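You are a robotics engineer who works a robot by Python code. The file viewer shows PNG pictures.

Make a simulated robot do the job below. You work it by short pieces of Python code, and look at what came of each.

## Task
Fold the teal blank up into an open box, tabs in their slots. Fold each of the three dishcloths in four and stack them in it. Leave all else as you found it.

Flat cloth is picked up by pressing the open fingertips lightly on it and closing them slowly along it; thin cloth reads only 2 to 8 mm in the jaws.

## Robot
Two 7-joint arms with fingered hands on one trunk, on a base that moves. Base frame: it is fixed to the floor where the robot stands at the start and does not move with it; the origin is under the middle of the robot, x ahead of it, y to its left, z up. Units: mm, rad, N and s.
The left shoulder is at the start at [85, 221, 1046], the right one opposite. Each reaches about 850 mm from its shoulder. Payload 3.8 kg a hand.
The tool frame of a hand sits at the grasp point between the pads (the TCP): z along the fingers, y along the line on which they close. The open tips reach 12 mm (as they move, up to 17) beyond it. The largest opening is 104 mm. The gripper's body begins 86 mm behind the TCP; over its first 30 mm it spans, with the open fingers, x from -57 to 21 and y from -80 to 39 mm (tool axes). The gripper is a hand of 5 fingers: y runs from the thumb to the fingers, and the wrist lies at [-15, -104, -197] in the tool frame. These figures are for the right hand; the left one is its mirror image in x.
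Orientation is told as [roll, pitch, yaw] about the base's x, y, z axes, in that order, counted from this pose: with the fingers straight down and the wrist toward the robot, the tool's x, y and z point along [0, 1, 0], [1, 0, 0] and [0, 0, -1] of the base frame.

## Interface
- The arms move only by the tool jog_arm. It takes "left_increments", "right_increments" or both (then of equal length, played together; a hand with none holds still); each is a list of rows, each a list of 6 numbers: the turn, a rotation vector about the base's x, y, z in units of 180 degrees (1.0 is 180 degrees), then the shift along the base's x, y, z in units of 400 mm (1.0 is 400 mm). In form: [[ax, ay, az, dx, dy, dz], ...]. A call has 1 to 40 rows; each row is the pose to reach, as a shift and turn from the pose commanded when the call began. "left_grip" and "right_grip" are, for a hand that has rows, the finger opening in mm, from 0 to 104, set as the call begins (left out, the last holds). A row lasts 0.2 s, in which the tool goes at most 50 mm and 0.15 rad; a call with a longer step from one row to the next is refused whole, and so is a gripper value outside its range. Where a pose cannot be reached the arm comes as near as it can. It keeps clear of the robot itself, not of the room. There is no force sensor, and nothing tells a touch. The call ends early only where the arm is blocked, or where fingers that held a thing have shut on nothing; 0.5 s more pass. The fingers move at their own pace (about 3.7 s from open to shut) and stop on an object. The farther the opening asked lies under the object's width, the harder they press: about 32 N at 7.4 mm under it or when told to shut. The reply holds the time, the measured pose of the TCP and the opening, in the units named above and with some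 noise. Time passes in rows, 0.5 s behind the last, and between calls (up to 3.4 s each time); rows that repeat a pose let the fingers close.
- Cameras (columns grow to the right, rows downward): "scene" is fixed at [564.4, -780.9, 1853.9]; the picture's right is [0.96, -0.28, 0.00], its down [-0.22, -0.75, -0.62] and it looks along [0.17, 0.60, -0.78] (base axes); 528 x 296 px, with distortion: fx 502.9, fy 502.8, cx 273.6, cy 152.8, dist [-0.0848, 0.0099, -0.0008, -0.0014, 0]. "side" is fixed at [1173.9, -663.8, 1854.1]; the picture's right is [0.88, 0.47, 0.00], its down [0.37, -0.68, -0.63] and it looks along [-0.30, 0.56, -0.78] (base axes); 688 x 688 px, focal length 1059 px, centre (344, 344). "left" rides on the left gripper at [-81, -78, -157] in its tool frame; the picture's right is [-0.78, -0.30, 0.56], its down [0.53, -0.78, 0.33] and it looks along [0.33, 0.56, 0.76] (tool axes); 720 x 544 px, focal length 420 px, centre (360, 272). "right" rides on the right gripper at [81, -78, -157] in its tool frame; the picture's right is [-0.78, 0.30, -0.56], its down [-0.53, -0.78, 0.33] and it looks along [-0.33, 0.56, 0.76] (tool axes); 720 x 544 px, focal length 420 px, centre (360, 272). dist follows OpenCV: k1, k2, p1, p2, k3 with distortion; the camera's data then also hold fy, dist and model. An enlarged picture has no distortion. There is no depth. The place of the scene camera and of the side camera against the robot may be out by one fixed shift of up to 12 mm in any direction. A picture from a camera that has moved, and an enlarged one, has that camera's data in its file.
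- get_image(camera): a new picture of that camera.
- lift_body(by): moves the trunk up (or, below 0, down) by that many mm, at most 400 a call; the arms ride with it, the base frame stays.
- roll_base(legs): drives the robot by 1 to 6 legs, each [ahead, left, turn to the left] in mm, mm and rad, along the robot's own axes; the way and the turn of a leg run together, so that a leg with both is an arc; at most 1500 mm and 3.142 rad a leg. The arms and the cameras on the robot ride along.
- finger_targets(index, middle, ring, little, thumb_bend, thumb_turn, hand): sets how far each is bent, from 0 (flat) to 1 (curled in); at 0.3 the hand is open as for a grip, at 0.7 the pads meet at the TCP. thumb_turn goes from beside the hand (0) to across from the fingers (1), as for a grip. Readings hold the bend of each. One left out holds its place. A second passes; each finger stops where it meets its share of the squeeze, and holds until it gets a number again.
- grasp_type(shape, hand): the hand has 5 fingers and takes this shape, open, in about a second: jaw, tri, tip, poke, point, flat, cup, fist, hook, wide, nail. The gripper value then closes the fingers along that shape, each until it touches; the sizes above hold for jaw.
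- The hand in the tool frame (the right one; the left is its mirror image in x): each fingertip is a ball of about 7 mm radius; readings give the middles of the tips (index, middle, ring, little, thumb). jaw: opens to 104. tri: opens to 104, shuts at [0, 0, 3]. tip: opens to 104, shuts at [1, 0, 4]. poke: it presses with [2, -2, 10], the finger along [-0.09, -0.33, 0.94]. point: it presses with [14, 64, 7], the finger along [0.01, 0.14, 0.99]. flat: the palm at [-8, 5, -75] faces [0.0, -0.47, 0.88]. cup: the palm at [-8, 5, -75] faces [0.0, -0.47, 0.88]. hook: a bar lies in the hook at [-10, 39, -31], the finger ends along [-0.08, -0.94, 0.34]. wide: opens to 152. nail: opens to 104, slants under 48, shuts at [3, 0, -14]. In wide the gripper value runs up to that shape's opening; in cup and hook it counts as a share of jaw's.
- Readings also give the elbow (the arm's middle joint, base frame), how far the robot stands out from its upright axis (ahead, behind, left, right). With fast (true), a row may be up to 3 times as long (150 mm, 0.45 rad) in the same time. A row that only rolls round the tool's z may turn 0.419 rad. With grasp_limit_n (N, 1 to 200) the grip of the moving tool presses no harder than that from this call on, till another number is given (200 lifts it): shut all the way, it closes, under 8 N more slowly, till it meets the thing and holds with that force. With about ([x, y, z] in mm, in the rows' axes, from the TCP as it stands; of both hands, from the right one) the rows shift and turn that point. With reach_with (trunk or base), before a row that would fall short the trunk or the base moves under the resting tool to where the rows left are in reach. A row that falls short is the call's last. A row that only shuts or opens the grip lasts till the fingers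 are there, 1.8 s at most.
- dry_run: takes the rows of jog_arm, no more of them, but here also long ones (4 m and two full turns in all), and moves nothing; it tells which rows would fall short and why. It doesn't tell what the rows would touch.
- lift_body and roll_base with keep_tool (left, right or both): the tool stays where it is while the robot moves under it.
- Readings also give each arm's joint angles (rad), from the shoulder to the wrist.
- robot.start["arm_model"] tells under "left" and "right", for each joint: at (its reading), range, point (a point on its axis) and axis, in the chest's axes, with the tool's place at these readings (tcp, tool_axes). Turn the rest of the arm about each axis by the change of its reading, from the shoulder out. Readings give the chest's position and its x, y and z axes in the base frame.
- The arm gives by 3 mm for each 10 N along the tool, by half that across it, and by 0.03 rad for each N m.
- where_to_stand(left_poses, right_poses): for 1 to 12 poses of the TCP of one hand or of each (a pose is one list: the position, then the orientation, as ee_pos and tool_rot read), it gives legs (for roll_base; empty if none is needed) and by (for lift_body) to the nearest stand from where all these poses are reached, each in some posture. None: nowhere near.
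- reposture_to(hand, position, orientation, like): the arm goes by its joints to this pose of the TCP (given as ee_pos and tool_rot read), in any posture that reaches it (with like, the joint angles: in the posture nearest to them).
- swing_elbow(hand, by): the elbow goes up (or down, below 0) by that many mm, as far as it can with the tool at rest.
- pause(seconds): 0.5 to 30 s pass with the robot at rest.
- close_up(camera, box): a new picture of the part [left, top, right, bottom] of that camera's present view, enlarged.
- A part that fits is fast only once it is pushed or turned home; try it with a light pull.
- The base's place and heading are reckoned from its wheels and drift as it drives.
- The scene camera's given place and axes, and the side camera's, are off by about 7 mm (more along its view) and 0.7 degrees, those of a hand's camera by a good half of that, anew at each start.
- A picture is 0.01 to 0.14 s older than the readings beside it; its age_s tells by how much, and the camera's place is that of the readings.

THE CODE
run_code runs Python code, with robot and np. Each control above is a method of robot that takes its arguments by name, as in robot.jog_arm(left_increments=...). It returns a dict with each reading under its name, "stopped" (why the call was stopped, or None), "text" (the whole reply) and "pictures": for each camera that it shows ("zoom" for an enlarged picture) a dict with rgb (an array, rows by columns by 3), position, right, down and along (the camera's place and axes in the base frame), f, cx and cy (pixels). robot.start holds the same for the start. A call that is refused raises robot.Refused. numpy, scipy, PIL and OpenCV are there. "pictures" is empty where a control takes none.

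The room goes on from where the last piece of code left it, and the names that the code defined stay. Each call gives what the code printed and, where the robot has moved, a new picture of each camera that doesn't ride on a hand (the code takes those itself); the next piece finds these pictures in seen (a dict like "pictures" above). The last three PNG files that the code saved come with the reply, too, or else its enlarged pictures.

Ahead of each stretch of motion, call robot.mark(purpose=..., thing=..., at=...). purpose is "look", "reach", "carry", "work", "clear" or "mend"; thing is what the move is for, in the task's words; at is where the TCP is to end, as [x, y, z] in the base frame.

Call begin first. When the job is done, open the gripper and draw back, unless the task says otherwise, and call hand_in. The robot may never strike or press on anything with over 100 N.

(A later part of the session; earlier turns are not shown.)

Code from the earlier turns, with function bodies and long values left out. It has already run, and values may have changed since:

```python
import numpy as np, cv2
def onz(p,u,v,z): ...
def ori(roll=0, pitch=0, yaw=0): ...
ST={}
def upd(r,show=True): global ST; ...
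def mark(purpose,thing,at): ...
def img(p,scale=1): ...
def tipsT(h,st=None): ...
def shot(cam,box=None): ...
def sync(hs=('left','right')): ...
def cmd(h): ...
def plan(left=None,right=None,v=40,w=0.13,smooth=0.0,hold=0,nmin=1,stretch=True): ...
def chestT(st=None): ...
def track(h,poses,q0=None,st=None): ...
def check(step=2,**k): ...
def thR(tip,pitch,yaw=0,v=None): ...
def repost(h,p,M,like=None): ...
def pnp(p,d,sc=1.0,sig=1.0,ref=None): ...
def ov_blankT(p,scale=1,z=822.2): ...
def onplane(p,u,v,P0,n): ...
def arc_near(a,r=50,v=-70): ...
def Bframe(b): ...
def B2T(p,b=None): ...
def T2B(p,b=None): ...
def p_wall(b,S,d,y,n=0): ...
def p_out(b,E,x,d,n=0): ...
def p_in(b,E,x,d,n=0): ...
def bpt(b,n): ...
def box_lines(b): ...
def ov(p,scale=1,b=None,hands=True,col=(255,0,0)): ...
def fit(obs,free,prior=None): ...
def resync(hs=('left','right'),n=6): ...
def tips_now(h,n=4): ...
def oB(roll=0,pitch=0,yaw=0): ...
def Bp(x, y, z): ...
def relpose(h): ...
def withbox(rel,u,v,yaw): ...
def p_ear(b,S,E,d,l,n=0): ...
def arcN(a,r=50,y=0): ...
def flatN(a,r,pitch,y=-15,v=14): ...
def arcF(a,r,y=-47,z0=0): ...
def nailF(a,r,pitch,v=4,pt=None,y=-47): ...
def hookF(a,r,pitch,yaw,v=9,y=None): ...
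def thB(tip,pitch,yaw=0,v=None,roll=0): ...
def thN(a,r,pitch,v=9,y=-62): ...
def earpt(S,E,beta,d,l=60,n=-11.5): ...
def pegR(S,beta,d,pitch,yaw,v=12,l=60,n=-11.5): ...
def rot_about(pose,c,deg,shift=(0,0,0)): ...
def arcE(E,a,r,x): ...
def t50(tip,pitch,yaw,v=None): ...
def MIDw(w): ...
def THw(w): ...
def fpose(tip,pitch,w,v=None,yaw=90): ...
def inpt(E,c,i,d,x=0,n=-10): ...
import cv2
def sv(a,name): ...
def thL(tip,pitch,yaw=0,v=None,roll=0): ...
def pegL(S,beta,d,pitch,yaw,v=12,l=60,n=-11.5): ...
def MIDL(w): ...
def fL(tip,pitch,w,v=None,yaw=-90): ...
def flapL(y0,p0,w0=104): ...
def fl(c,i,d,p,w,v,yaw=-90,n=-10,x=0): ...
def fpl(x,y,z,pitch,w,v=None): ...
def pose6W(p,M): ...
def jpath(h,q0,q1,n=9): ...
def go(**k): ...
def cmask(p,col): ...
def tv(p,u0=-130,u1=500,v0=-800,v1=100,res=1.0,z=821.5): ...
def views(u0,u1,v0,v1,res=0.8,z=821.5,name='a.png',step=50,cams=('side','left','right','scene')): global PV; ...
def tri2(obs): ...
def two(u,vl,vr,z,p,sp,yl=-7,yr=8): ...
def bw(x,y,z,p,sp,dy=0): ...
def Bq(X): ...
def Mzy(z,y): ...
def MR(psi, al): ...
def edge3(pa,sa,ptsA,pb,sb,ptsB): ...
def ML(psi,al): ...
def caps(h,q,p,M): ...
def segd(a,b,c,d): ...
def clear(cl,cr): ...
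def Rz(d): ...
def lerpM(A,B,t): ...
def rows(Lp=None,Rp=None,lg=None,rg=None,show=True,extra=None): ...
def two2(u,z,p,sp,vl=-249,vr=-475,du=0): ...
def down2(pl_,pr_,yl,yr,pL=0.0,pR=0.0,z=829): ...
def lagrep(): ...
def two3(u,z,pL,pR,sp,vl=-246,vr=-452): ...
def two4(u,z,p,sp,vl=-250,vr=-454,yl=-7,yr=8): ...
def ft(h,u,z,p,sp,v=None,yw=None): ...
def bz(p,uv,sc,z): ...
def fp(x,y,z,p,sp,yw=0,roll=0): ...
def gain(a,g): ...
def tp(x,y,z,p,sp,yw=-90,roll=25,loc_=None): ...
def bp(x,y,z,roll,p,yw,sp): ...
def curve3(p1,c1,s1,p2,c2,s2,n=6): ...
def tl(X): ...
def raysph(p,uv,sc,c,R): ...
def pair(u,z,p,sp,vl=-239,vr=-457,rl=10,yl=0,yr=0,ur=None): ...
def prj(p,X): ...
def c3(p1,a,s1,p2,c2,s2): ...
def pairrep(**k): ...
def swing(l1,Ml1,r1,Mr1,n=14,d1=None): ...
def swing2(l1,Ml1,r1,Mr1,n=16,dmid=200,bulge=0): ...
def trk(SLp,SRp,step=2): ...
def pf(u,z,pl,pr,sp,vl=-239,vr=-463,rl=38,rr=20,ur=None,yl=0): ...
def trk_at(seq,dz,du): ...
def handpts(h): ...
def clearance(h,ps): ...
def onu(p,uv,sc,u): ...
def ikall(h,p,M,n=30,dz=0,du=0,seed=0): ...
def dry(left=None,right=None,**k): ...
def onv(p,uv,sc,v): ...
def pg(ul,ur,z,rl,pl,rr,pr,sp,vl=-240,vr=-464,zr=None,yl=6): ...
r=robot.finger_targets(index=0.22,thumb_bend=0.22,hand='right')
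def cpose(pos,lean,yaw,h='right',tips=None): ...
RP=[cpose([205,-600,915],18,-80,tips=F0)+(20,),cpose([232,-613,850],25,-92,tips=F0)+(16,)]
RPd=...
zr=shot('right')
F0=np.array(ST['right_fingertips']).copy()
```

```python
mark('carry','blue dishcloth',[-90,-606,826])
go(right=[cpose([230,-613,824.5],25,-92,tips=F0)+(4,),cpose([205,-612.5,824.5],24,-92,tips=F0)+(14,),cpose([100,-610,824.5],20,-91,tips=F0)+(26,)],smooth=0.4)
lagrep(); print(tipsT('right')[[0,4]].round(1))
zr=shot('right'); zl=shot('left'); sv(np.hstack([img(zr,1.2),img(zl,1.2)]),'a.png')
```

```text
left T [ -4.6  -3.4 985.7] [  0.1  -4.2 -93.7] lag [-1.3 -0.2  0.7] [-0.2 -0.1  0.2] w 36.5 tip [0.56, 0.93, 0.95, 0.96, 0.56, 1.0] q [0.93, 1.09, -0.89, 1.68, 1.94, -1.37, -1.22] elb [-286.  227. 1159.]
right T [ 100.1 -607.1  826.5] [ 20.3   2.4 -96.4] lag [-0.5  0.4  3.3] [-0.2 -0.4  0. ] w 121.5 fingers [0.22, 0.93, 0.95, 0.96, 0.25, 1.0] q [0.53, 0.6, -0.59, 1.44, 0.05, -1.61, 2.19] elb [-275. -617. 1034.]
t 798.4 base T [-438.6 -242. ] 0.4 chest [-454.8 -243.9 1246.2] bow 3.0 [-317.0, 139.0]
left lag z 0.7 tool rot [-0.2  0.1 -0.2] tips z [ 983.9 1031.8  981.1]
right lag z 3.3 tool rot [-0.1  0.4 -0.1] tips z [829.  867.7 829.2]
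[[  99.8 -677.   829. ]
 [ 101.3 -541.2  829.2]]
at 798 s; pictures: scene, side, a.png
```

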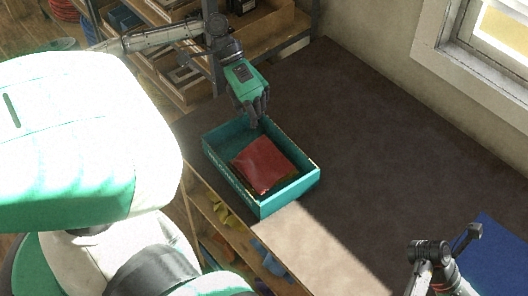

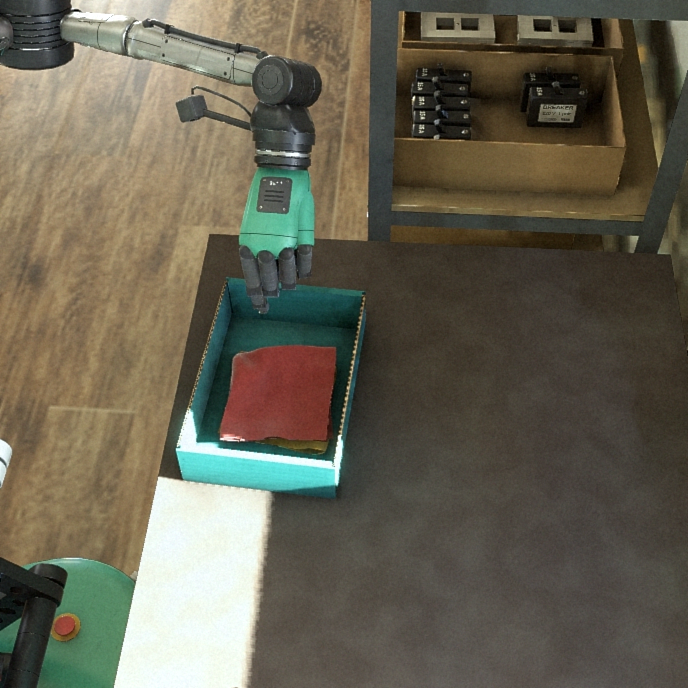

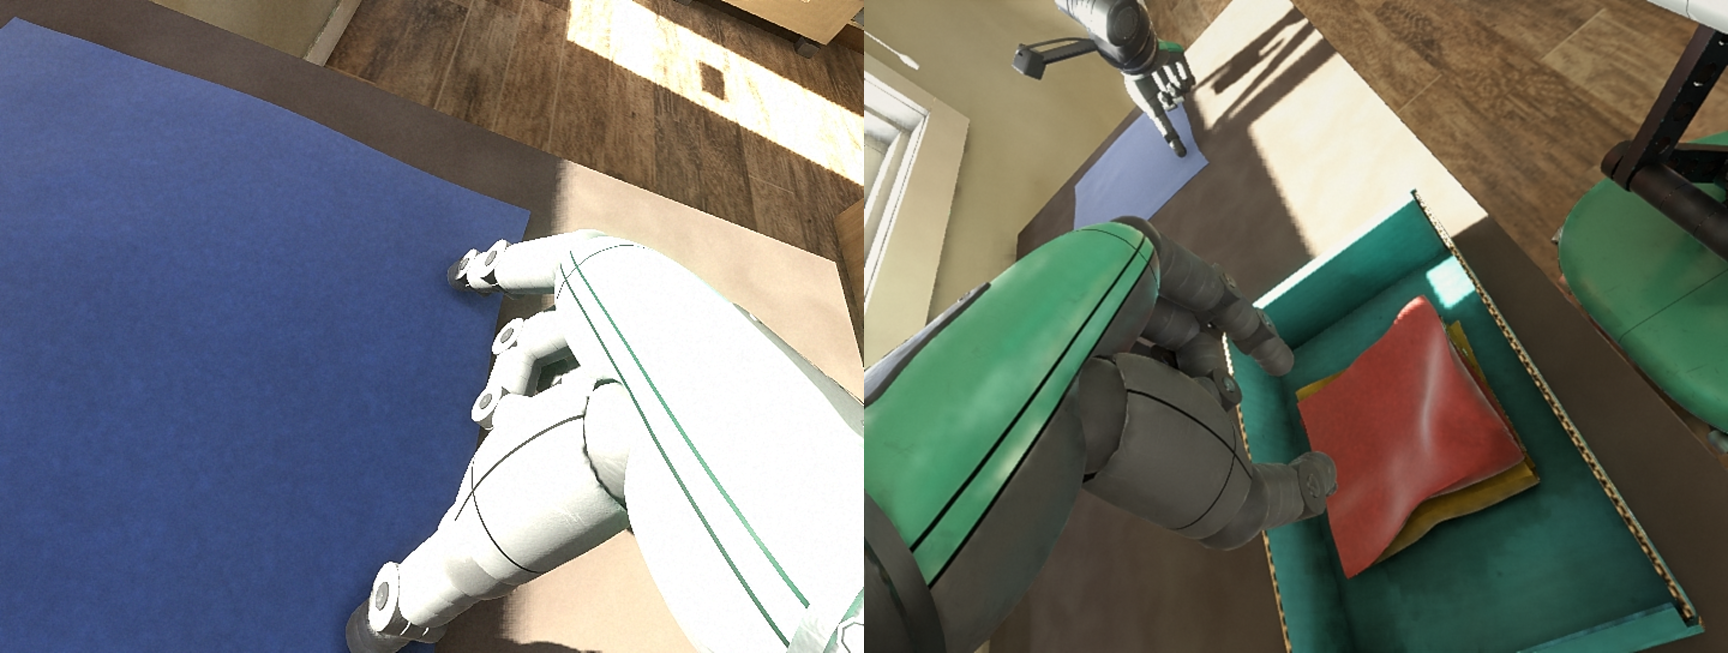

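```python
RP=[cpose([60,-606,825],18,-91,tips=F0)+(24,),cpose([-70,-582,825.5],11,-90,tips=F0)+(28,),cpose([-90,-579,825.5],10,-90,tips=F0)+(14,)]
go(right=RP,smooth=0.4); lagrep(); print(tipsT('right')[[0,4]].round(1))
mark('reach','blue dishcloth left edge',[12,-468,830])
go(right=[cpose([-88,-578,845],10,-88,tips=F0)+(12,),cpose([-30,-520,880],5,-45,tips=F0)+(20,),cpose([10,-470,868],0,-3,tips=F0)+(20,)],smooth=0.5)
views(-180,180,-740,-380,res=0.55,cams=('right','scene'))
```

```text
left T [ -4.   -3.5 986.1] [  0.   -4.2 -93.7] lag [-0.7 -0.3  1.1] [-0.2  0.   0.2] w 36.5 tip [0.56, 0.93, 0.95, 0.96, 0.56, 1.0] q [0.93, 1.09, -0.89, 1.68, 1.94, -1.37, -1.22] elb [-286.  227. 1159.]
right T [ -89.6 -576.7  826.5] [ 10.    1.6 -95.7] lag [ 0.  -0.2  2.4] [ 0.  -0.1  0.1] w 121.5 fingers [0.22, 0.93, 0.95, 0.96, 0.25, 1.0] q [0.06, 0.87, -0.5, 2.09, 0.18, -1.9, 2.35] elb [-384. -679. 1046.]
t 800.5 base T [-438.6 -242. ] 0.4 chest [-453.9 -243.9 1246.1] bow 3.0 [-317.0, 139.0]
left lag z 1.1 tool rot [-0.2  0.  -0.2] tips z [ 984.3 1032.1  981.5]
right lag z 2.4 tool rot [ 0.   0.1 -0.1] tips z [828.3 871.5 829.2]
[[ -89.9 -647.6  828.3]
 [ -90.9 -510.8  829.2]]
left T [ -3.8  -3.4 986. ] [  0.   -4.2 -93.7] lag [-0.5 -0.3  1. ] [-0.2  0.   0.2] w 36.5 tip [0.56, 0.93, 0.95, 0.96, 0.56, 1.0] q [0.93, 1.09, -0.89, 1.68, 1.94, -1.37, -1.22] elb [-286.  227. 1160.]
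right T [   8.  -469.8  868.4] [ 0.1  0.6 -8.7] lag [ 0.5 -0.1  1.8] [ 0.2 -0.   0.3] w 120.8 fingers [0.22, 0.93, 0.95, 0.96, 0.25, 1.0] q [0.4, 1.0, -0.75, 2.08, 0.4, -1.22, 1.08] elb [-331. -700. 1089.]
t 803.8 base T [-438.6 -242. ] 0.4 chest [-453.8 -244.  1246.3] bow 3.0 [-317.0, 139.0]
at 804 s; pictures: scene, side, a.png
```

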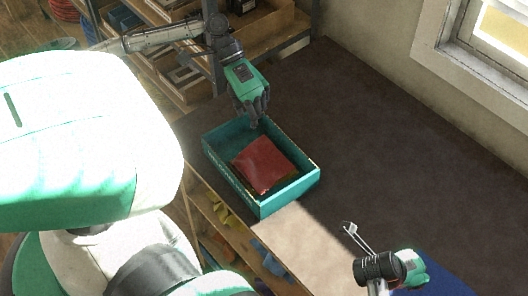

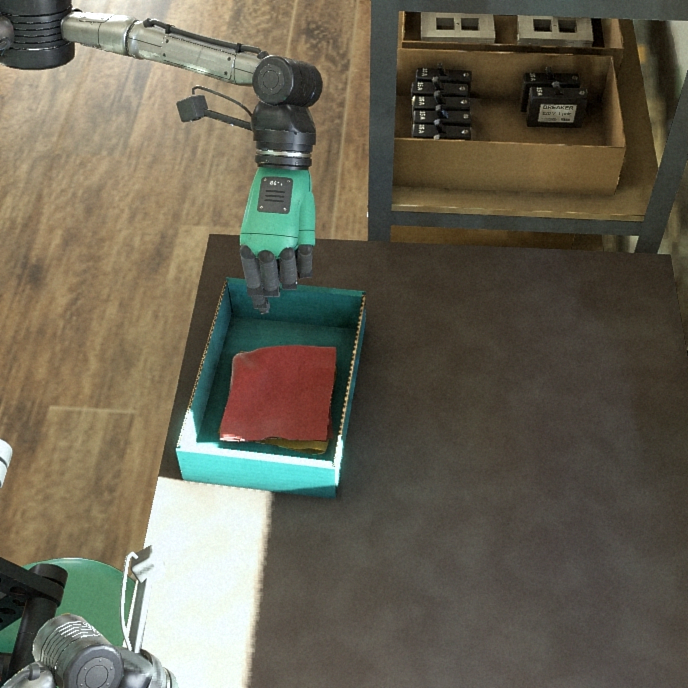

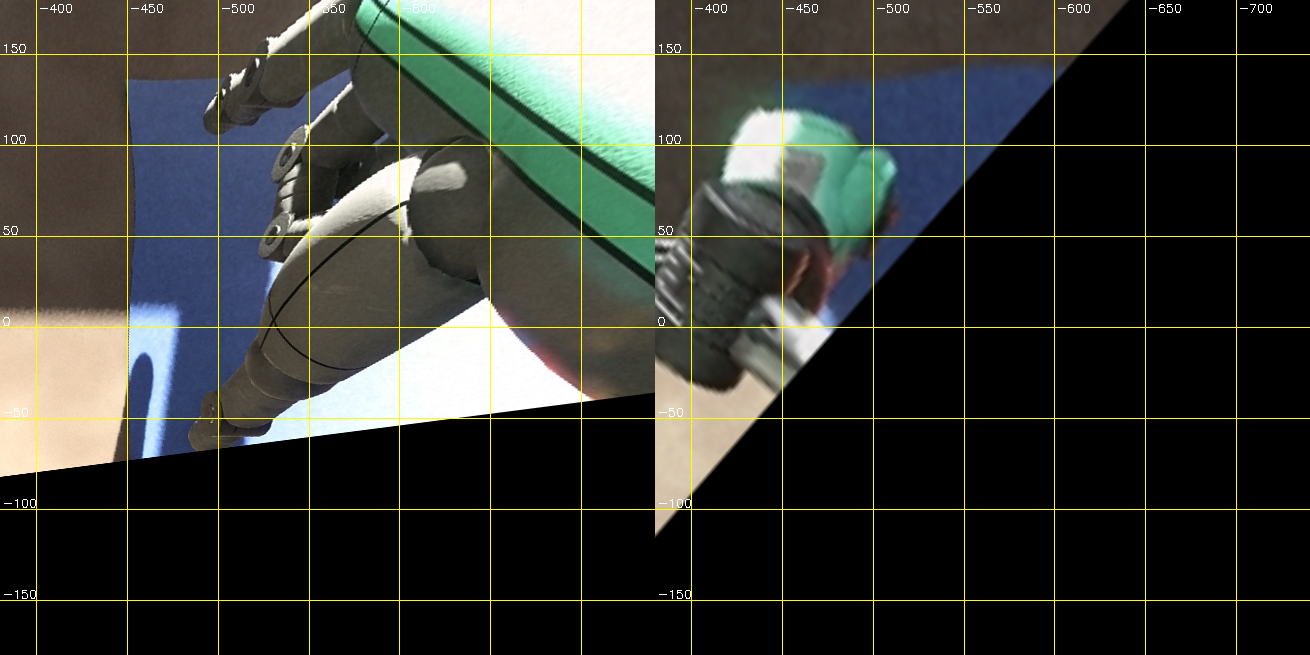

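```python
go(right=[cpose([10,-472,836],0,-2,tips=F0)+(16,),cpose([10,-472,825.5],0,-2,tips=F0)+(6,)]); lagrep()
RP=[cpose([7,-456,825.5],0,-2,tips=F0)+(10,),cpose([-33,-268,825.5],0,-1,tips=F0)+(22,),cpose([-37,-251,825.5],0,-1,tips=F0)+(10,)]
LP=[([-70,-50,990],ori(20,20,-140),14),([-150,-110,935],ori(45,60,-175),14)]
P=plan(left=LP,right=RP,smooth=0.4); print(len(P['left']),clearance('left',P['left'])[::2],clearance('right',P['right'])[-3:]); t=dry(left=LP,right=RP,smooth=0.4); print(t[:2]); check(step=4,left=LP,right=RP,smooth=0.4)
```

```text
left T [ -4.4  -3.3 986.2] [  0.1  -4.2 -93.7] lag [-1.1 -0.1  1.2] [-0.2 -0.1  0.2] w 36.5 tip [0.56, 0.93, 0.95, 0.96, 0.56, 1.0] q [0.93, 1.09, -0.9, 1.68, 1.94, -1.37, -1.22] elb [-287.  226. 1160.]
right T [   7.2 -471.5  827.2] [ 0.2  0.4 -8. ] lag [-0.3  0.3  3.1] [ 0.2 -0.2  0. ] w 121.2 fingers [0.22, 0.93, 0.95, 0.96, 0.25, 1.0] q [0.37, 0.98, -0.8, 1.99, 0.33, -1.12, 1.09] elb [-335. -695. 1080.]
t 805.0 base T [-438.7 -242.1] 0.4 chest [-455.  -243.9 1247.3] bow 2.9 [-317.0, 139.0]
left lag z 1.2 tool rot [-0.2  0.1 -0.2] tips z [ 984.4 1032.3  981.6]
right lag z 3.1 tool rot [-0.1  0.2 -0. ] tips z [829.2 874.4 829. ]
17 [(90, 189, -70), (90, 188, -93), (89, 184, -110), (88, 179, -122), (80, 166, -126), (68, 148, -129), (61, 131, -129), (59, 117, -128), (63, 106, -125)] [(66, 29, -329), (66, 29, -322), (66, 29, -315)]
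(17, 'left hand would fall short: row 14, 15, 16, 17 (row 14: joint 4 at its end (1 is at the shoulder); short by 9.0 mm and 0.087 rad; the last pose is in reach with the trunk moved by 50.0 mm; with reach_with the robot looks for a place from which the rows are in reach)')
left
  0 [-12.  -9. 986.] [0.94, 1.09, -0.9, 1.72, 1.91, -1.39, -1.3] err 0.0 elb [-290.  233. 1161.] d 451
  4 [-46. -33. 988.] [0.93, 1.14, -0.92, 1.98, 1.78, -1.4, -1.56] err 0.0 elb [-301.  240. 1168.] d 391
  8 [-80. -58. 983.] [0.88, 1.24, -0.94, 2.25, 1.61, -1.32, -1.84] err 0.0 elb [-323.  253. 1178.] d 321
  12 [-115.  -84.  959.] [0.72, 1.43, -1.03, 2.49, 1.36, -0.98, -2.21] err 0.0 elb [-369.  270. 1203.] d 257
  16 [-150. -110.  935.] [0.75, 1.52, -1.36, 2.51, 1.11, -0.59, -2.67] err 14.3 elb [-390.  274. 1216.] d 234
right
  0 [   6. -465.  824.] [0.37, 0.96, -0.82, 1.99, 0.3, -1.13, 1.11] err 0.0 elb [-338. -684. 1075.] d 389
  4 [  -4. -414.  824.] [0.39, 0.84, -0.87, 2.01, 0.21, -1.25, 1.14] err 0.0 elb [-327. -659. 1051.] d 383
  8 [ -17. -353.  824.] [0.41, 0.68, -0.95, 2.0, 0.1, -1.37, 1.18] err 0.0 elb [-313. -622. 1025.] d 385
  12 [ -30. -292.  824.] [0.44, 0.51, -1.03, 1.96, 0.0, -1.47, 1.21] err 0.0 elb [-299. -578. 1004.] d 396
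  16 [ -40. -251.  824.] [0.46, 0.39, -1.09, 1.91, -0.05, -1.53, 1.23] err 0.0 elb [-291. -546.  995.] d 408
at 805 s; pictures: scene, side
```

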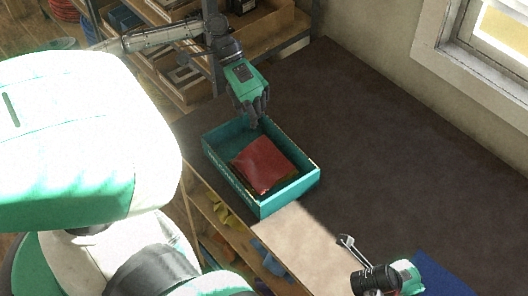

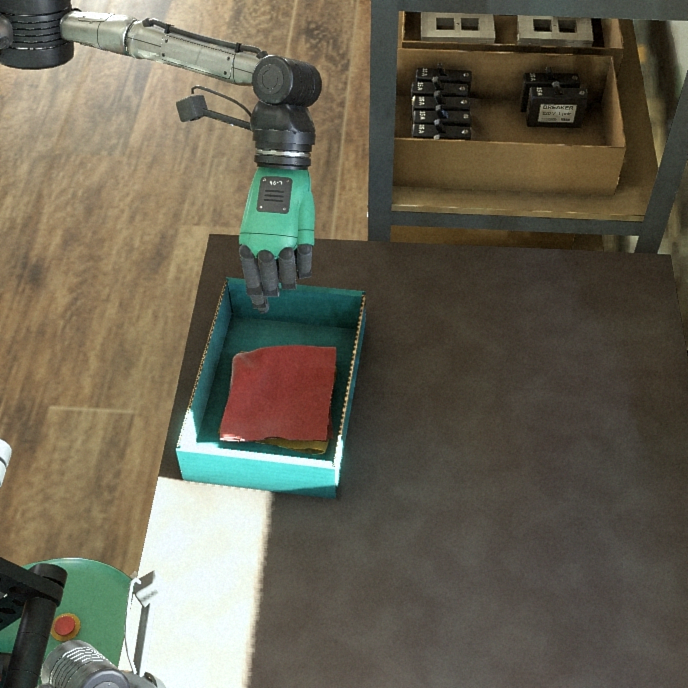

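```python
mark('carry','blue dishcloth',[-37,-251,826])
LP=[([-45,-25,985],ori(22,18,-160),5)]
t=dry(left=LP,right=RP,smooth=0.4); print(t[:2])
go(left=LP,right=RP,smooth=0.4); lagrep()
zr=shot('right'); zl=shot('left'); sv(np.hstack([img(zr,1.2),img(zl,1.2)]),'a.png'); zc=shot('scene',[230,170,440,296]); sv(img(zc,2),'c.png')
```

```text
(13, 'every row is in reach')
left T [-45.7 -25.  986.2] [  22.2   18.1 -160.1] lag [-0.7 -0.   1.2] [-0.2 -0.2 -0.2] w 36.5 tip [0.56, 0.93, 0.95, 0.96, 0.56, 1.0] q [0.93, 1.12, -0.91, 1.96, 1.78, -1.59, -2.23] elb [-291.  231. 1163.]
right T [ -40.  -250.1  826.2] [ 0.2  0.4 -6.7] lag [-0.5  0.7  2.1] [ 0.2 -0.2  0.3] w 121.0 fingers [0.22, 0.93, 0.95, 0.96, 0.25, 1.0] q [0.47, 0.4, -1.08, 1.92, -0.04, -1.53, 1.23] elb [-285. -553.  995.]
t 808.1 base T [-438.6 -242. ] 0.4 chest [-454.4 -244.  1246.1] bow 3.0 [-317.0, 139.0]
left lag z 1.2 tool rot [0.1 0.3 0.1] tips z [ 975.6 1031.7  991.5]
right lag z 2.1 tool rot [-0.1  0.2 -0.3] tips z [828.2 873.4 828.7]
at 808 s; pictures: scene, side, a.png, c.png
```

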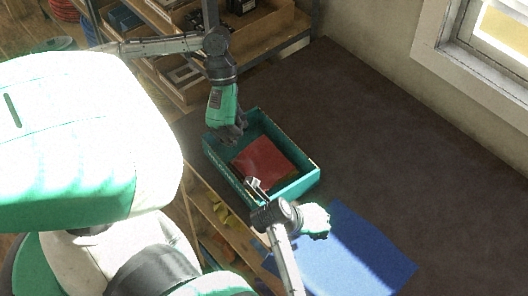

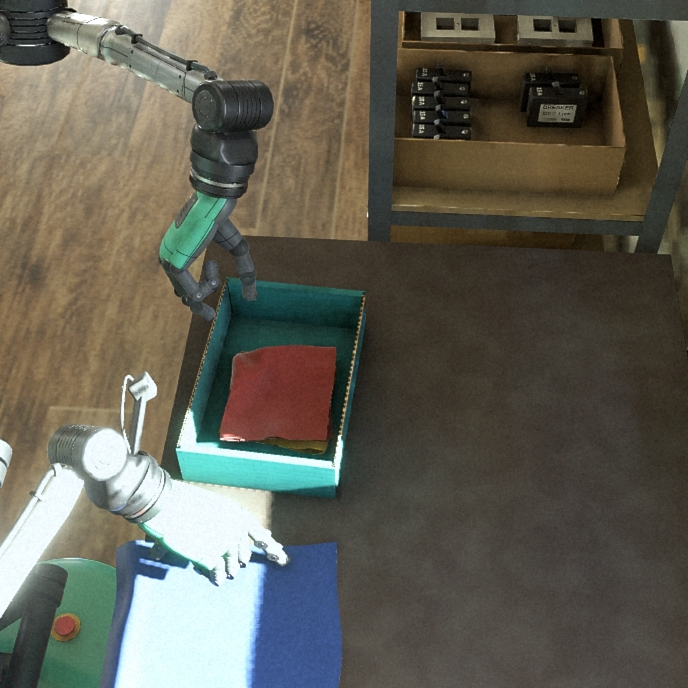

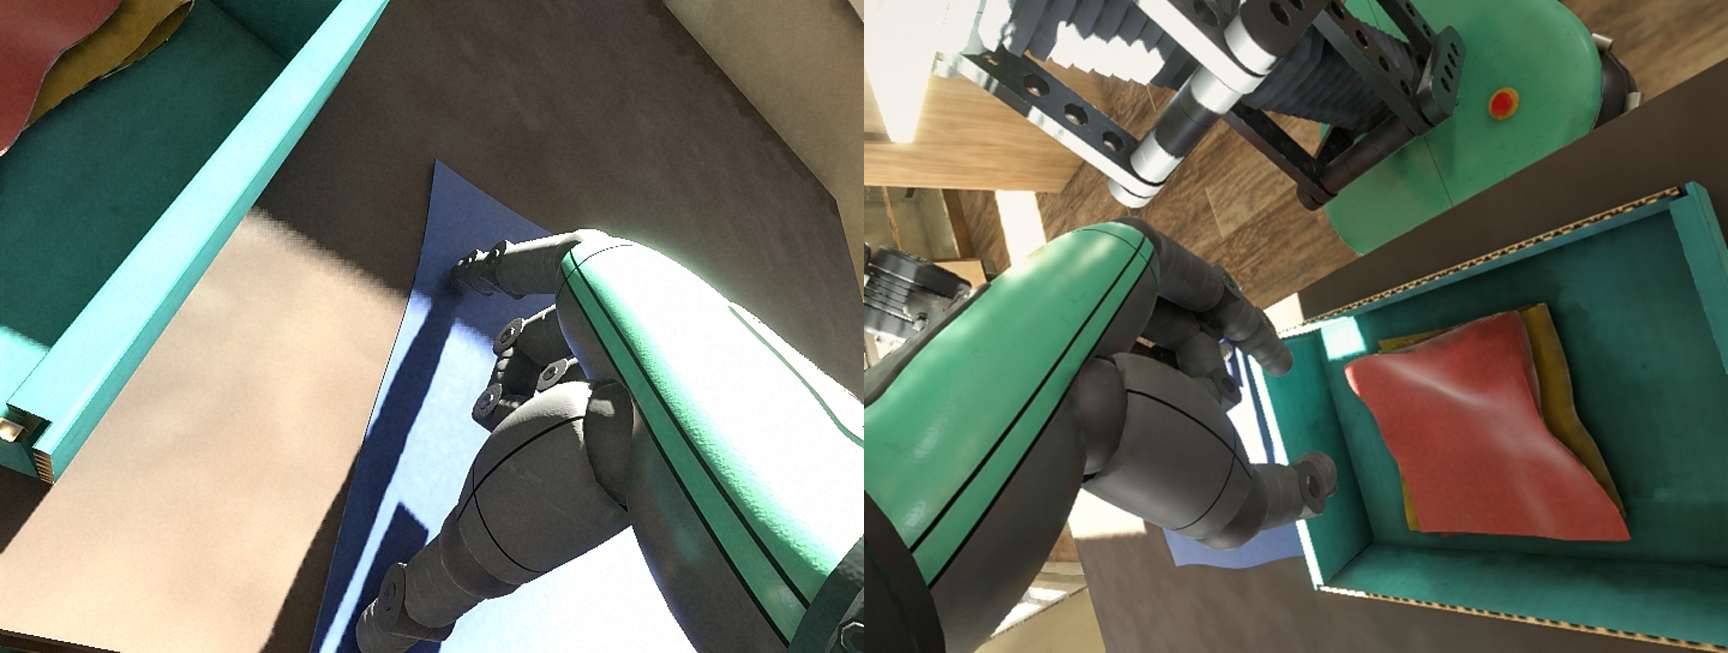

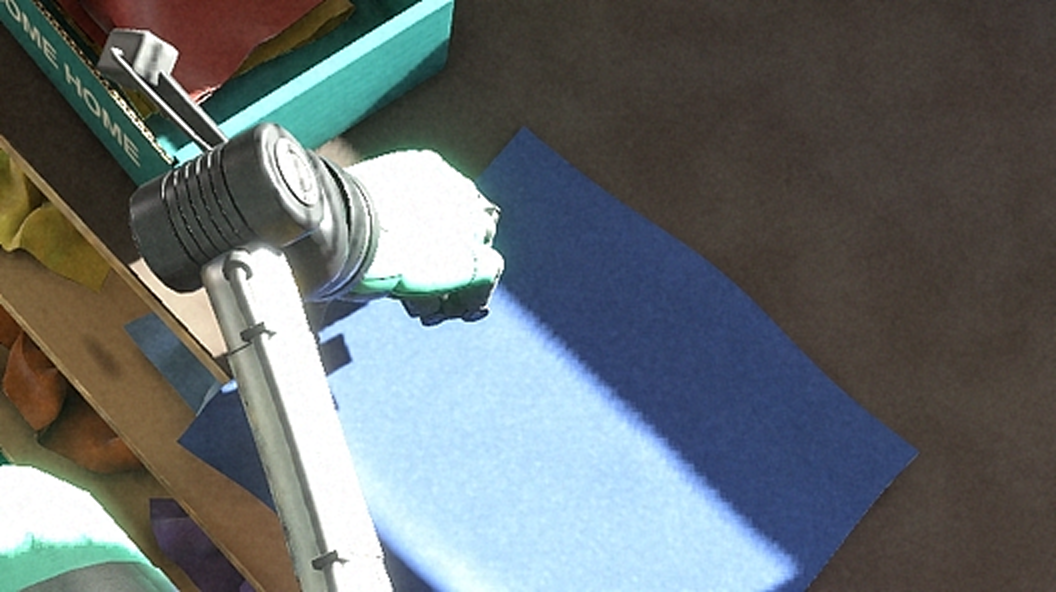

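```python
zb=shot('side',[60,480,200,620]); zc2=shot('scene',[230,220,330,290]); sv(np.hstack([img(zb),cv2.resize(img(zc2),(1227,688))]),'b.png')
print('far',onz(zc,526/2,126/2,821.5).round(1),onz(zc,918/2,453/2,821.5).round(1))
print('counter foot',onz(zl,(1063-864)/1.2,192/1.2,0).round(),onz(zl,(870-864)/1.2,187/1.2,0).round())
s=shot('side'); print('near left',tri2([(s,(117,547),1),(zc,(179,440),2)]))
def mir(w): # mirror a left waypoint about the robot's middle to the right hand
    return w
RP=[([-35,-275,880],ori(-3,3,5),16),([-35,-400,935],ori(-12,15,70),24),([-80,-490,925],ori(-38,45,140),24),([-165,-528,845],ori(-66,90,180),20)]
LP=[([-62,-60,975],ori(30,25,-172),3.5),([-105,-150,925],ori(50,52,-180),14),([-168,-190,840],ori(66,90,-180),14)]
P=plan(left=LP,right=RP,smooth=0.5); print(len(P['left']),clearance('left',P['left'])[::2],clearance('right',P['right'])[::3]); t=dry(left=LP,right=RP,smooth=0.5); print(t[:2]); check(step=4,left=LP,right=RP,smooth=0.5); pairrep(left=LP,right=RP,smooth=0.5)
```

```text
far [  87.5 -223.5  821.5] [  98.2 -477.   821.5]
counter foot [-1331. -2089.     0.] [-3733. -6329.     0.]
near left (array([-159.1, -233.4,  800.2]), [0.6, 0.6])
36 [(82, 172, -82), (81, 169, -84), (79, 167, -86), (77, 165, -88), (76, 163, -90), (74, 160, -92), (73, 158, -94), (70, 155, -96), (61, 142, -106), (50, 126, -116), (40, 110, -127), (30, 94, -138), (22, 79, -155), (19, 62, -165), (24, 47, -172), (33, 39, -180), (33, 36, -187), (34, 40, -194)] [(77, 43, -318), (92, 83, -349), (116, 99, -418), (148, 113, -472), (186, 127, -506), (209, 120, -515), (219, 110, -550), (239, 99, -599), (272, 88, -648), (307, 63, -688), (346, 42, -717), (361, 36, -742)]
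(36, 'every row is in reach')
left
  0 [-46. -27. 984.] [0.93, 1.11, -0.91, 1.95, 1.77, -1.59, -2.25] err 0.0 elb [-294.  236. 1162.] d 398
  4 [-51. -37. 982.] [0.91, 1.12, -0.9, 1.98, 1.77, -1.56, -2.31] err 0.0 elb [-298.  238. 1161.] d 390
  8 [-55. -46. 979.] [0.89, 1.13, -0.9, 2.01, 1.76, -1.53, -2.38] err 0.0 elb [-301.  239. 1160.] d 383
  12 [-60. -55. 976.] [0.87, 1.14, -0.9, 2.04, 1.75, -1.5, -2.45] err 0.0 elb [-304.  240. 1159.] d 376
  16 [-70. -77. 965.] [0.8, 1.17, -0.91, 2.13, 1.7, -1.37, -2.57] err 0.0 elb [-316.  244. 1158.] d 354
  20 [ -87. -112.  946.] [0.69, 1.22, -0.94, 2.24, 1.59, -1.14, -2.74] err 0.0 elb [-334.  250. 1155.] d 325
  24 [-103. -146.  927.] [0.6, 1.23, -1.01, 2.29, 1.46, -0.92, -2.92] err 0.0 elb [-345.  251. 1149.] d 310
  28 [-126. -163.  896.] [0.7, 1.28, -1.35, 2.33, 1.18, -0.59, -3.0] err 0.1 elb [-349.  255. 1159.] d 300
  32 [-150. -179.  864.] [0.78, 1.24, -1.68, 2.28, 0.6, -0.3, -2.8] err 0.0 elb [-343.  251. 1152.] d 314
  35 [-168. -190.  840.] [0.44, 1.18, -1.46, 2.19, 0.15, -0.18, -2.69] err 0.0 elb [-367.  243. 1118.] d 339
right
  0 [ -38. -257.  839.] [0.49, 0.43, -1.07, 1.95, 0.01, -1.54, 1.17] err 0.0 elb [-285. -555. 1000.] d 397
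  4 [ -35. -291.  887.] [0.58, 0.58, -1.0, 2.1, 0.28, -1.51, 0.85] err 0.0 elb [-272. -598. 1030.] d 362
  8 [ -35. -345.  911.] [0.67, 0.83, -0.95, 2.16, 0.67, -1.33, 0.3] err 0.0 elb [-277. -657. 1078.] d 345
  12 [ -35. -399.  934.] [0.75, 1.0, -0.9, 2.14, 1.08, -1.28, -0.34] err 0.0 elb [-286. -690. 1119.] d 352
  16 [ -50. -429.  932.] [0.7, 1.19, -0.94, 2.27, 1.09, -1.14, -0.82] err 0.0 elb [-320. -720. 1150.] d 317
  20 [ -65. -459.  928.] [0.64, 1.42, -0.98, 2.37, 1.11, -0.92, -1.36] err 0.0 elb [-362. -743. 1197.] d 290
  24 [ -80. -488.  925.] [0.58, 1.65, -1.04, 2.41, 1.2, -0.67, -2.0] err 0.0 elb [-400. -752. 1250.] d 280
  28 [-110. -503.  897.] [0.3, 1.81, -1.1, 2.34, 1.39, -0.14, -2.84] err 0.2 elb [-412. -749. 1290.] d 298
  32 [-141. -517.  867.] [-0.45, 1.88, -0.66, 2.11, 0.74, 0.4, -2.71] err 0.0 elb [-359. -742. 1295.] d 359
  35 [-165. -528.  845.] [-0.56, 1.72, -0.56, 1.88, 0.31, 0.6, -2.74] err 0.0 elb [-377. -749. 1253.] d 413
[-46. -27. 984.] [ -38. -257.  839.] d 272 cams 311 camL-R 463 camR-L 155
[-48. -32. 983.] [ -36. -270.  868.] d 264 cams 314 camL-R 453 camR-L 171
[-51. -37. 982.] [ -35. -291.  887.] d 272 cams 336 camL-R 457 camR-L 201
[-53. -41. 980.] [ -35. -318.  899.] d 289 cams 375 camL-R 471 camR-L 242
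[-55. -46. 979.] [ -35. -345.  911.] d 308 cams 417 camL-R 487 camR-L 285
[-57. -51. 978.] [ -35. -373.  923.] d 327 cams 460 camL-R 503 camR-L 329
[-60. -55. 976.] [ -35. -399.  934.] d 347 cams 503 camL-R 521 camR-L 372
[-63. -61. 974.] [ -42. -415.  933.] d 357 cams 536 camL-R 530 camR-L 400
[-70. -77. 965.] [ -50. -429.  932.] d 354 cams 562 camL-R 529 camR-L 420
[-78. -94. 956.] [ -57. -444.  930.] d 351 cams 586 camL-R 528 camR-L 438
[ -87. -112.  946.] [ -65. -459.  928.] d 348 cams 608 camL-R 526 camR-L 455
[ -95. -129.  937.] [ -72. -474.  927.] d 346 cams 628 camL-R 524 camR-L 471
[-103. -146.  927.] [ -80. -488.  925.] d 343 cams 645 camL-R 522 camR-L 484
[-114. -156.  912.] [ -94. -496.  912.] d 341 cams 660 camL-R 520 camR-L 496
[-126. -163.  896.] [-110. -503.  897.] d 340 cams 674 camL-R 520 camR-L 507
[-138. -171.  880.] [-126. -510.  882.] d 340 cams 684 camL-R 520 camR-L 516
[-150. -179.  864.] [-141. -517.  867.] d 339 cams 690 camL-R 520 camR-L 521
[-162. -186.  848.] [-157. -524.  852.] d 338 cams 692 camL-R 520 camR-L 522
[-168. -190.  840.] [-165. -528.  845.] d 338 cams 691 camL-R 520 camR-L 521
at 808 s; pictures: scene, side, b.png
```

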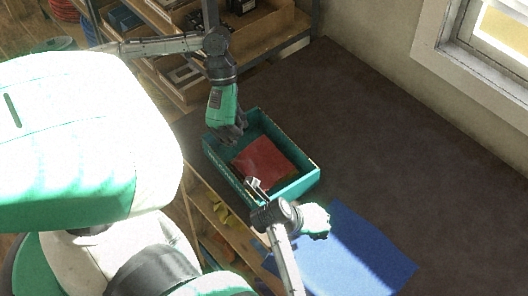

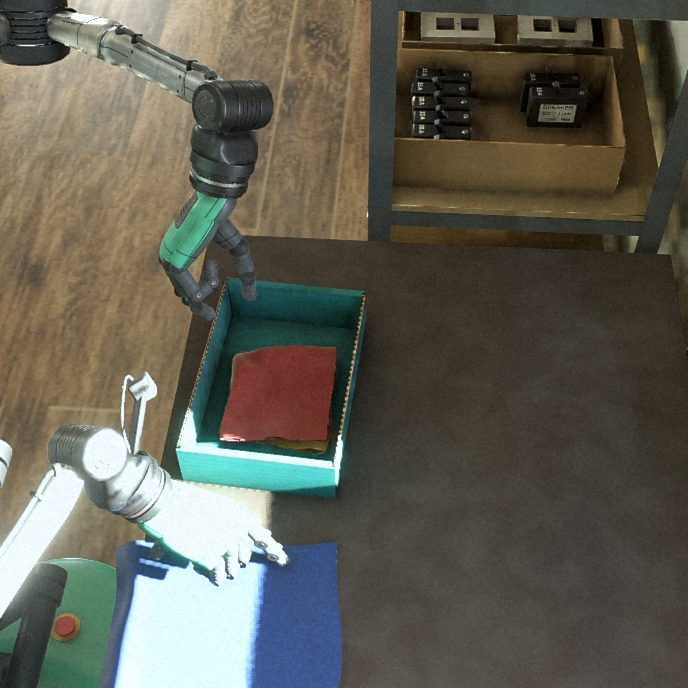

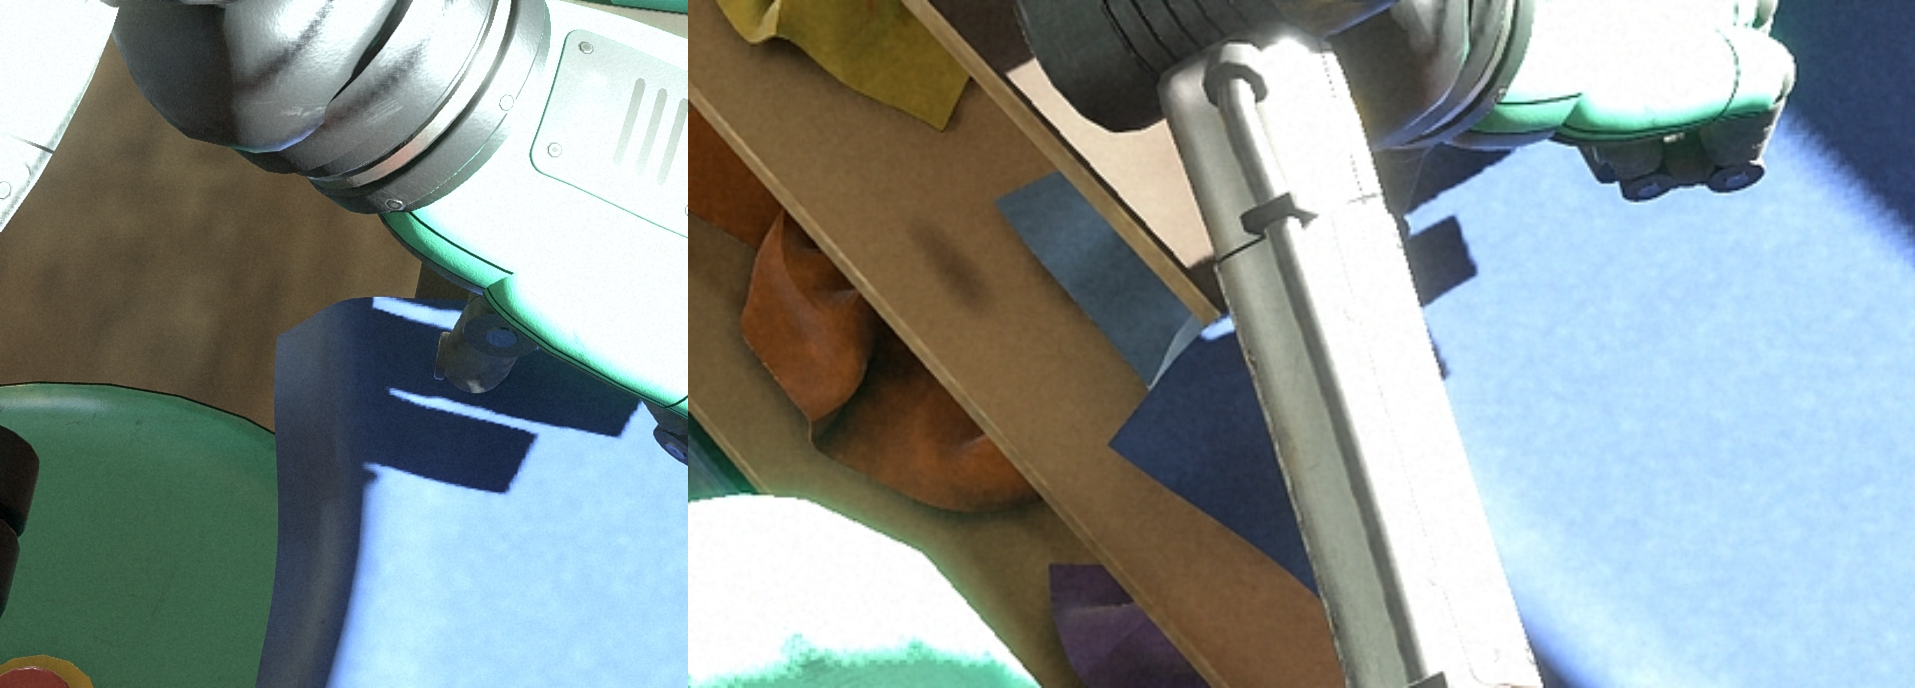

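```python
p,M=cmd('right')
R0_=[(p+np.array([0,-3,22]),M,11)]
RP=[([-70,-340,880],ori(8,-15,0),22),([-150,-440,868],ori(16,-48,0),22),([-205,-488,835],ori(20,-72,0),18),([-208,-492,822],ori(20,-75,0),12)]
Me=ori(66,108,-180)
LP=[([-70,-80,965],ori(34,30,-174),9),([-105,-150,925],ori(50,52,-180),16),([-163,-188,842],ori(64,90,-180),16),(np.array([-149,-245,812])-45*Me[:,2],Me,12)]
P=plan(left=LP,right=R0_+RP,smooth=0.5); print(len(P['left']),clearance('left',P['left'])[::2],clearance('right',P['right'])[::2]); t=dry(left=LP+[([-149,-245,812],Me,12),([-152,-245,822],ori(48,94,-180),8)],right=R0_+RP+[([-140,-472,816],ori(20,-75,0),12),([-155,-474,835],ori(20,-70,0),8)],smooth=0.5); print(t[:2]); check(step=4,left=LP,right=R0_+RP,smooth=0.5); pairrep(left=LP,right=R0_+RP,smooth=0.5)
```

```text
23 [(80, 169, -85), (73, 160, -93), (67, 151, -101), (60, 142, -108), (46, 120, -122), (31, 96, -137), (19, 73, -160), (23, 48, -171), (37, 36, -182), (36, 36, -192), (44, 35, -202), (54, 26, -212)] [(70, 37, -316), (80, 53, -325), (109, 61, -364), (141, 69, -409), (175, 71, -451), (208, 63, -487), (239, 62, -522), (267, 69, -556), (291, 78, -583), (312, 89, -605), (334, 100, -626), (344, 102, -636)]
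(30, 'every row is in reach')
left
  0 [-48. -33. 982.] [0.92, 1.12, -0.91, 1.97, 1.77, -1.56, -2.28] err 0.0 elb [-297.  237. 1162.] d 393
  4 [-62. -63. 971.] [0.84, 1.15, -0.91, 2.08, 1.73, -1.44, -2.46] err 0.0 elb [-310.  242. 1159.] d 366
  8 [ -81. -103.  952.] [0.73, 1.2, -0.93, 2.21, 1.63, -1.21, -2.68] err 0.0 elb [-328.  248. 1156.] d 333
  12 [-107. -151.  922.] [0.59, 1.23, -1.04, 2.3, 1.42, -0.87, -2.95] err 0.0 elb [-347.  251. 1148.] d 308
  16 [-140. -173.  874.] [0.61, 1.26, -1.44, 2.31, 0.82, -0.41, -2.93] err 0.0 elb [-356.  253. 1147.] d 306
  20 [-164. -194.  828.] [0.09, 1.09, -1.15, 2.12, -0.06, -0.16, -2.72] err 0.0 elb [-403.  231. 1086.] d 356
  22 [-166. -204.  806.] [-0.18, 0.92, -0.91, 1.98, -0.36, -0.03, -2.75] err 0.0 elb [-448.  201. 1049.] d 391
right
  0 [ -40. -252.  833.] [0.47, 0.4, -1.08, 1.93, -0.04, -1.55, 1.23] err 0.0 elb [-289. -548.  995.] d 402
  4 [ -52. -290.  860.] [0.4, 0.62, -1.05, 2.16, -0.08, -1.44, 1.26] err 0.0 elb [-315. -607. 1012.] d 345
  8 [ -78. -350.  879.] [0.2, 1.01, -1.02, 2.38, -0.32, -1.11, 1.48] err 0.0 elb [-372. -692. 1071.] d 287
  12 [-120. -403.  872.] [-0.07, 1.27, -1.08, 2.34, -1.12, -1.0, 2.11] err 0.0 elb [-413. -730. 1131.] d 297
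  16 [-162. -450.  861.] [-0.17, 1.29, -1.19, 2.09, -1.73, -1.26, 2.57] err 0.0 elb [-427. -731. 1137.] d 364
  20 [-200. -484.  838.] [-0.18, 1.13, -1.26, 1.7, -2.05, -1.59, 2.77] err 0.0 elb [-439. -711. 1095.] d 455
  22 [-208. -492.  822.] [-0.13, 1.04, -1.31, 1.52, -2.1, -1.71, 2.82] err 0.0 elb [-438. -696. 1072.] d 490
[-48. -33. 982.] [ -40. -252.  833.] d 266 cams 302 camL-R 458 camR-L 142
[-55. -48. 977.] [ -42. -260.  848.] d 249 cams 293 camL-R 440 camR-L 140
[-62. -63. 971.] [ -52. -290.  860.] d 253 cams 322 camL-R 443 camR-L 175
[-69. -79. 965.] [ -63. -321.  872.] d 259 cams 355 camL-R 448 camR-L 210
[ -81. -103.  952.] [ -78. -350.  879.] d 258 cams 380 camL-R 446 camR-L 235
[ -94. -128.  938.] [ -99. -376.  876.] d 256 cams 405 camL-R 445 camR-L 256
[-107. -151.  922.] [-120. -403.  872.] d 257 cams 430 camL-R 446 camR-L 278
[-124. -162.  898.] [-142. -429.  869.] d 269 cams 456 camL-R 456 camR-L 304
[-140. -173.  874.] [-162. -450.  861.] d 278 cams 475 camL-R 462 camR-L 322
[-157. -184.  850.] [-181. -467.  849.] d 284 cams 488 camL-R 467 camR-L 333
[-164. -194.  828.] [-200. -484.  838.] d 292 cams 502 camL-R 472 camR-L 350
[-166. -204.  806.] [-208. -492.  822.] d 292 cams 501 camL-R 469 camR-L 352
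[-166. -204.  806.] [-208. -492.  822.] d 292 cams 501 camL-R 469 camR-L 352
at 808 s; pictures: scene, side
```

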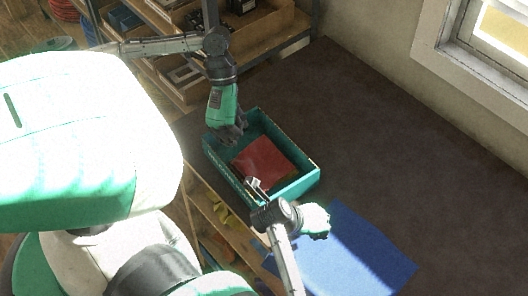

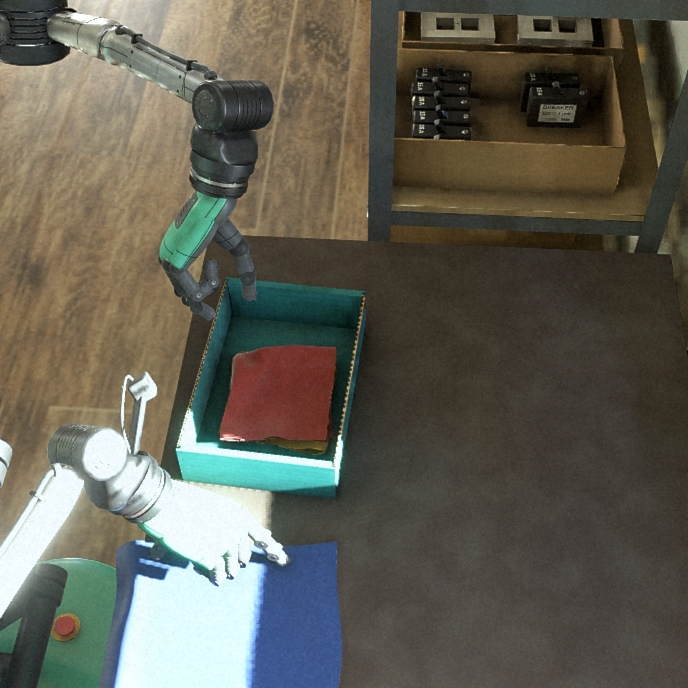

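```python
mark('clear','blue dishcloth',[-40,-250,896])
r=robot.lift_body(by=70); upd(r,True); sync()
RP=[([-45,-400,900],ori(16,-18,0),28),([-115,-465,868],ori(20,-42,0),22),([-185,-486,842],ori(20,-62,0),18),([-205,-492,820],ori(20,-72,0),12)]
LP=[([-70,-90,1000],ori(36,34,-176),18),([-105,-155,925],ori(50,54,-180),20),([-163,-188,842],ori(64,90,-180),20),(np.array([-149,-245,812])-45*Me[:,2],Me,12)]
P=plan(left=LP,right=RP,smooth=0.5); print(len(P['left']),clearance('left',P['left'])[::2],clearance('right',P['right'])[::2]); t=dry(left=LP+[([-149,-245,812],Me,12),([-152,-245,822],ori(48,94,-180),8)],right=RP+[([-140,-472,816],ori(20,-72,0),12),([-155,-474,835],ori(20,-70,0),8)],smooth=0.5); print(t[:2]); check(step=3,left=LP,right=RP,smooth=0.5)
```

```text
left T [ -45.5  -24.8 1055.5] [  22.2   18.  -160. ] lag [-0.5  0.2 70.5] [-0.2 -0.  -0.1] w 36.5 tip [0.56, 0.93, 0.95, 0.96, 0.56, 1.0] q [0.7, 0.97, -0.64, 1.91, 1.65, -1.74, -2.22] elb [-298.  209. 1193.]
right T [ -40.2 -250.9  894.4] [ 0.1  0.5 -6.8] lag [-0.7 -0.1 70.3] [ 0.2 -0.1  0.2] w 120.8 fingers [0.22, 0.93, 0.95, 0.96, 0.25, 1.0] q [0.14, 0.16, -0.75, 1.88, -0.29, -1.45, 0.88] elb [-365. -490. 1031.]
t 809.6 base T [-438.7 -242.1] 0.4 chest [-465.3 -243.9 1318. ] bow 0.8 [-387.0, 69.0]
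19 [(142, 229, -88), (118, 201, -101), (94, 171, -114), (65, 134, -129), (36, 97, -148), (18, 62, -168), (30, 37, -180), (35, 35, -192), (44, 35, -202), (54, 26, -212)] [(108, 98, -346), (157, 95, -419), (205, 92, -492), (243, 81, -544), (270, 60, -575), (297, 50, -605), (310, 58, -616), (323, 79, -625), (335, 88, -632), (343, 97, -636)]
(26, 'every row is in reach')
left
  0 [ -50.  -38. 1044.] [0.65, 0.99, -0.64, 1.95, 1.62, -1.67, -2.32] err 0.0 elb [-309.  218. 1190.] d 399
  3 [ -65.  -77. 1011.] [0.51, 1.01, -0.66, 2.06, 1.53, -1.48, -2.59] err 0.0 elb [-331.  223. 1179.] d 372
  6 [ -83. -114.  972.] [0.36, 1.04, -0.71, 2.13, 1.41, -1.22, -2.82] err 0.0 elb [-355.  226. 1170.] d 354
  9 [-103. -151.  929.] [0.57, 1.13, -1.19, 2.13, 1.35, -0.78, -3.0] err 0.2 elb [-344.  237. 1196.] d 355
  12 [-134. -171.  884.] [0.78, 1.12, -1.72, 2.08, 0.81, -0.29, -2.85] err 0.0 elb [-328.  234. 1204.] d 365
  15 [-163. -189.  839.] [0.21, 0.99, -1.32, 1.89, 0.09, -0.07, -2.76] err 0.0 elb [-389.  213. 1139.] d 412
  18 [-166. -204.  806.] [-0.18, 0.72, -0.89, 1.66, -0.4, 0.14, -2.81] err 0.0 elb [-459.  160. 1085.] d 463
right
  0 [ -41. -276.  895.] [0.06, 0.26, -0.71, 1.97, -0.26, -1.34, 0.89] err 0.0 elb [-389. -515. 1032.] d 394
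  3 [ -43. -350.  898.] [-0.15, 0.57, -0.53, 2.12, -0.12, -0.94, 0.94] err 0.0 elb [-442. -604. 1063.] d 355
  6 [ -58. -412.  894.] [-0.46, 0.7, -0.28, 2.12, -0.18, -0.44, 1.03] err 0.0 elb [-503. -641. 1101.] d 357
  9 [ -98. -449.  876.] [-0.72, 0.42, -0.01, 1.99, -0.36, 0.12, 0.93] err 0.0 elb [-584. -577. 1100.] d 389
  12 [-140. -473.  859.] [-0.77, 0.22, 0.11, 1.77, -0.34, 0.62, 0.74] err 0.0 elb [-606. -528. 1096.] d 439
  15 [-182. -485.  842.] [-0.72, 0.14, 0.17, 1.5, -0.29, 1.05, 0.59] err 0.0 elb [-599. -507. 1085.] d 494
  18 [-205. -492.  820.] [-0.57, 0.13, 0.18, 1.14, -0.27, 1.42, 0.48] err 0.0 elb [-560. -503. 1060.] d 554
at 810 s; pictures: scene, side
```

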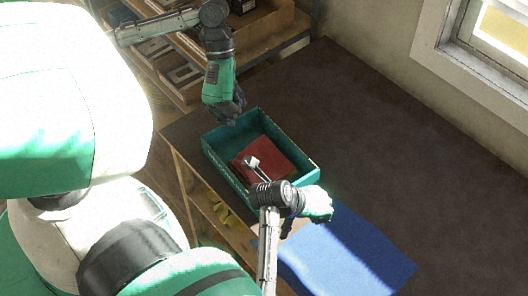

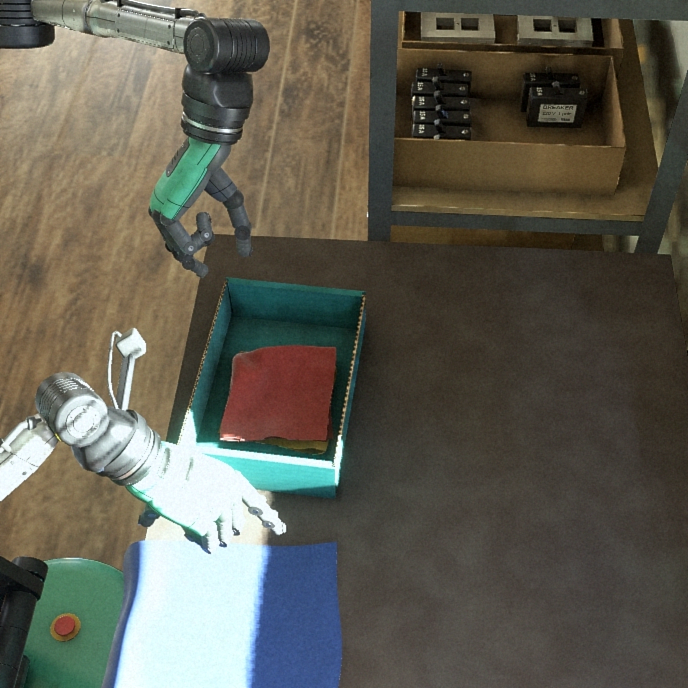

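```python
LP[1]=([-113,-160,932],ori(50,54,-180),20)
RP[1]=([-115,-465,874],ori(20,-42,0),22)
print(dry(left=LP,right=RP,smooth=0.5)[:2])
mark('reach','blue dishcloth near corners',[-150,-474,822])
go(left=LP,right=RP,smooth=0.5,lg=28,rg=40)
z1=shot('left',[330,220,560,440]); zr1=shot('right',[150,240,450,480]); sv(np.hstack([gain(img(z1,1.2),1.2),gain(img(zr1,1.2),1.2)]),'a.png')
zb=shot('side',[60,480,200,620]); zc=shot('scene',[230,220,330,290]); sv(np.hstack([img(zb),cv2.resize(img(zc),(1227,688))]),'b.png'); zr=shot('right'); zl=shot('left'); sv(np.hstack([img(zl),img(zr)]),'c.png')
```

```text
(19, 'every row is in reach')
left T [-166.6 -204.5  806.8] [-114.3   72.1   -0.4] lag [-0.2 -0.6  0.5] [-0.1  0.1 -0.1] w 28.5 tip [0.59, 0.93, 0.95, 0.96, 0.59, 1.0] q [-0.17, 0.73, -0.91, 1.66, -0.32, 0.13, -2.87] elb [-454.  154. 1085.]
right T [-204.6 -492.6  820.6] [ 20.3 -71.9  -0.6] lag [ 0.4 -0.6  0.6] [ 0.1  0.1 -0.3] w 40.0 tip [0.54, 0.93, 0.95, 0.96, 0.55, 1.0] q [-0.59, 0.22, 0.06, 1.17, -0.12, 1.39, 0.41] elb [-559. -531. 1066.]
t 813.9 base T [-438.7 -242.1] 0.4 chest [-465.5 -244.4 1317.8] bow 0.8 [-387.0, 69.0]
at 814 s; pictures: scene, side, a.png, b.png, c.png
```

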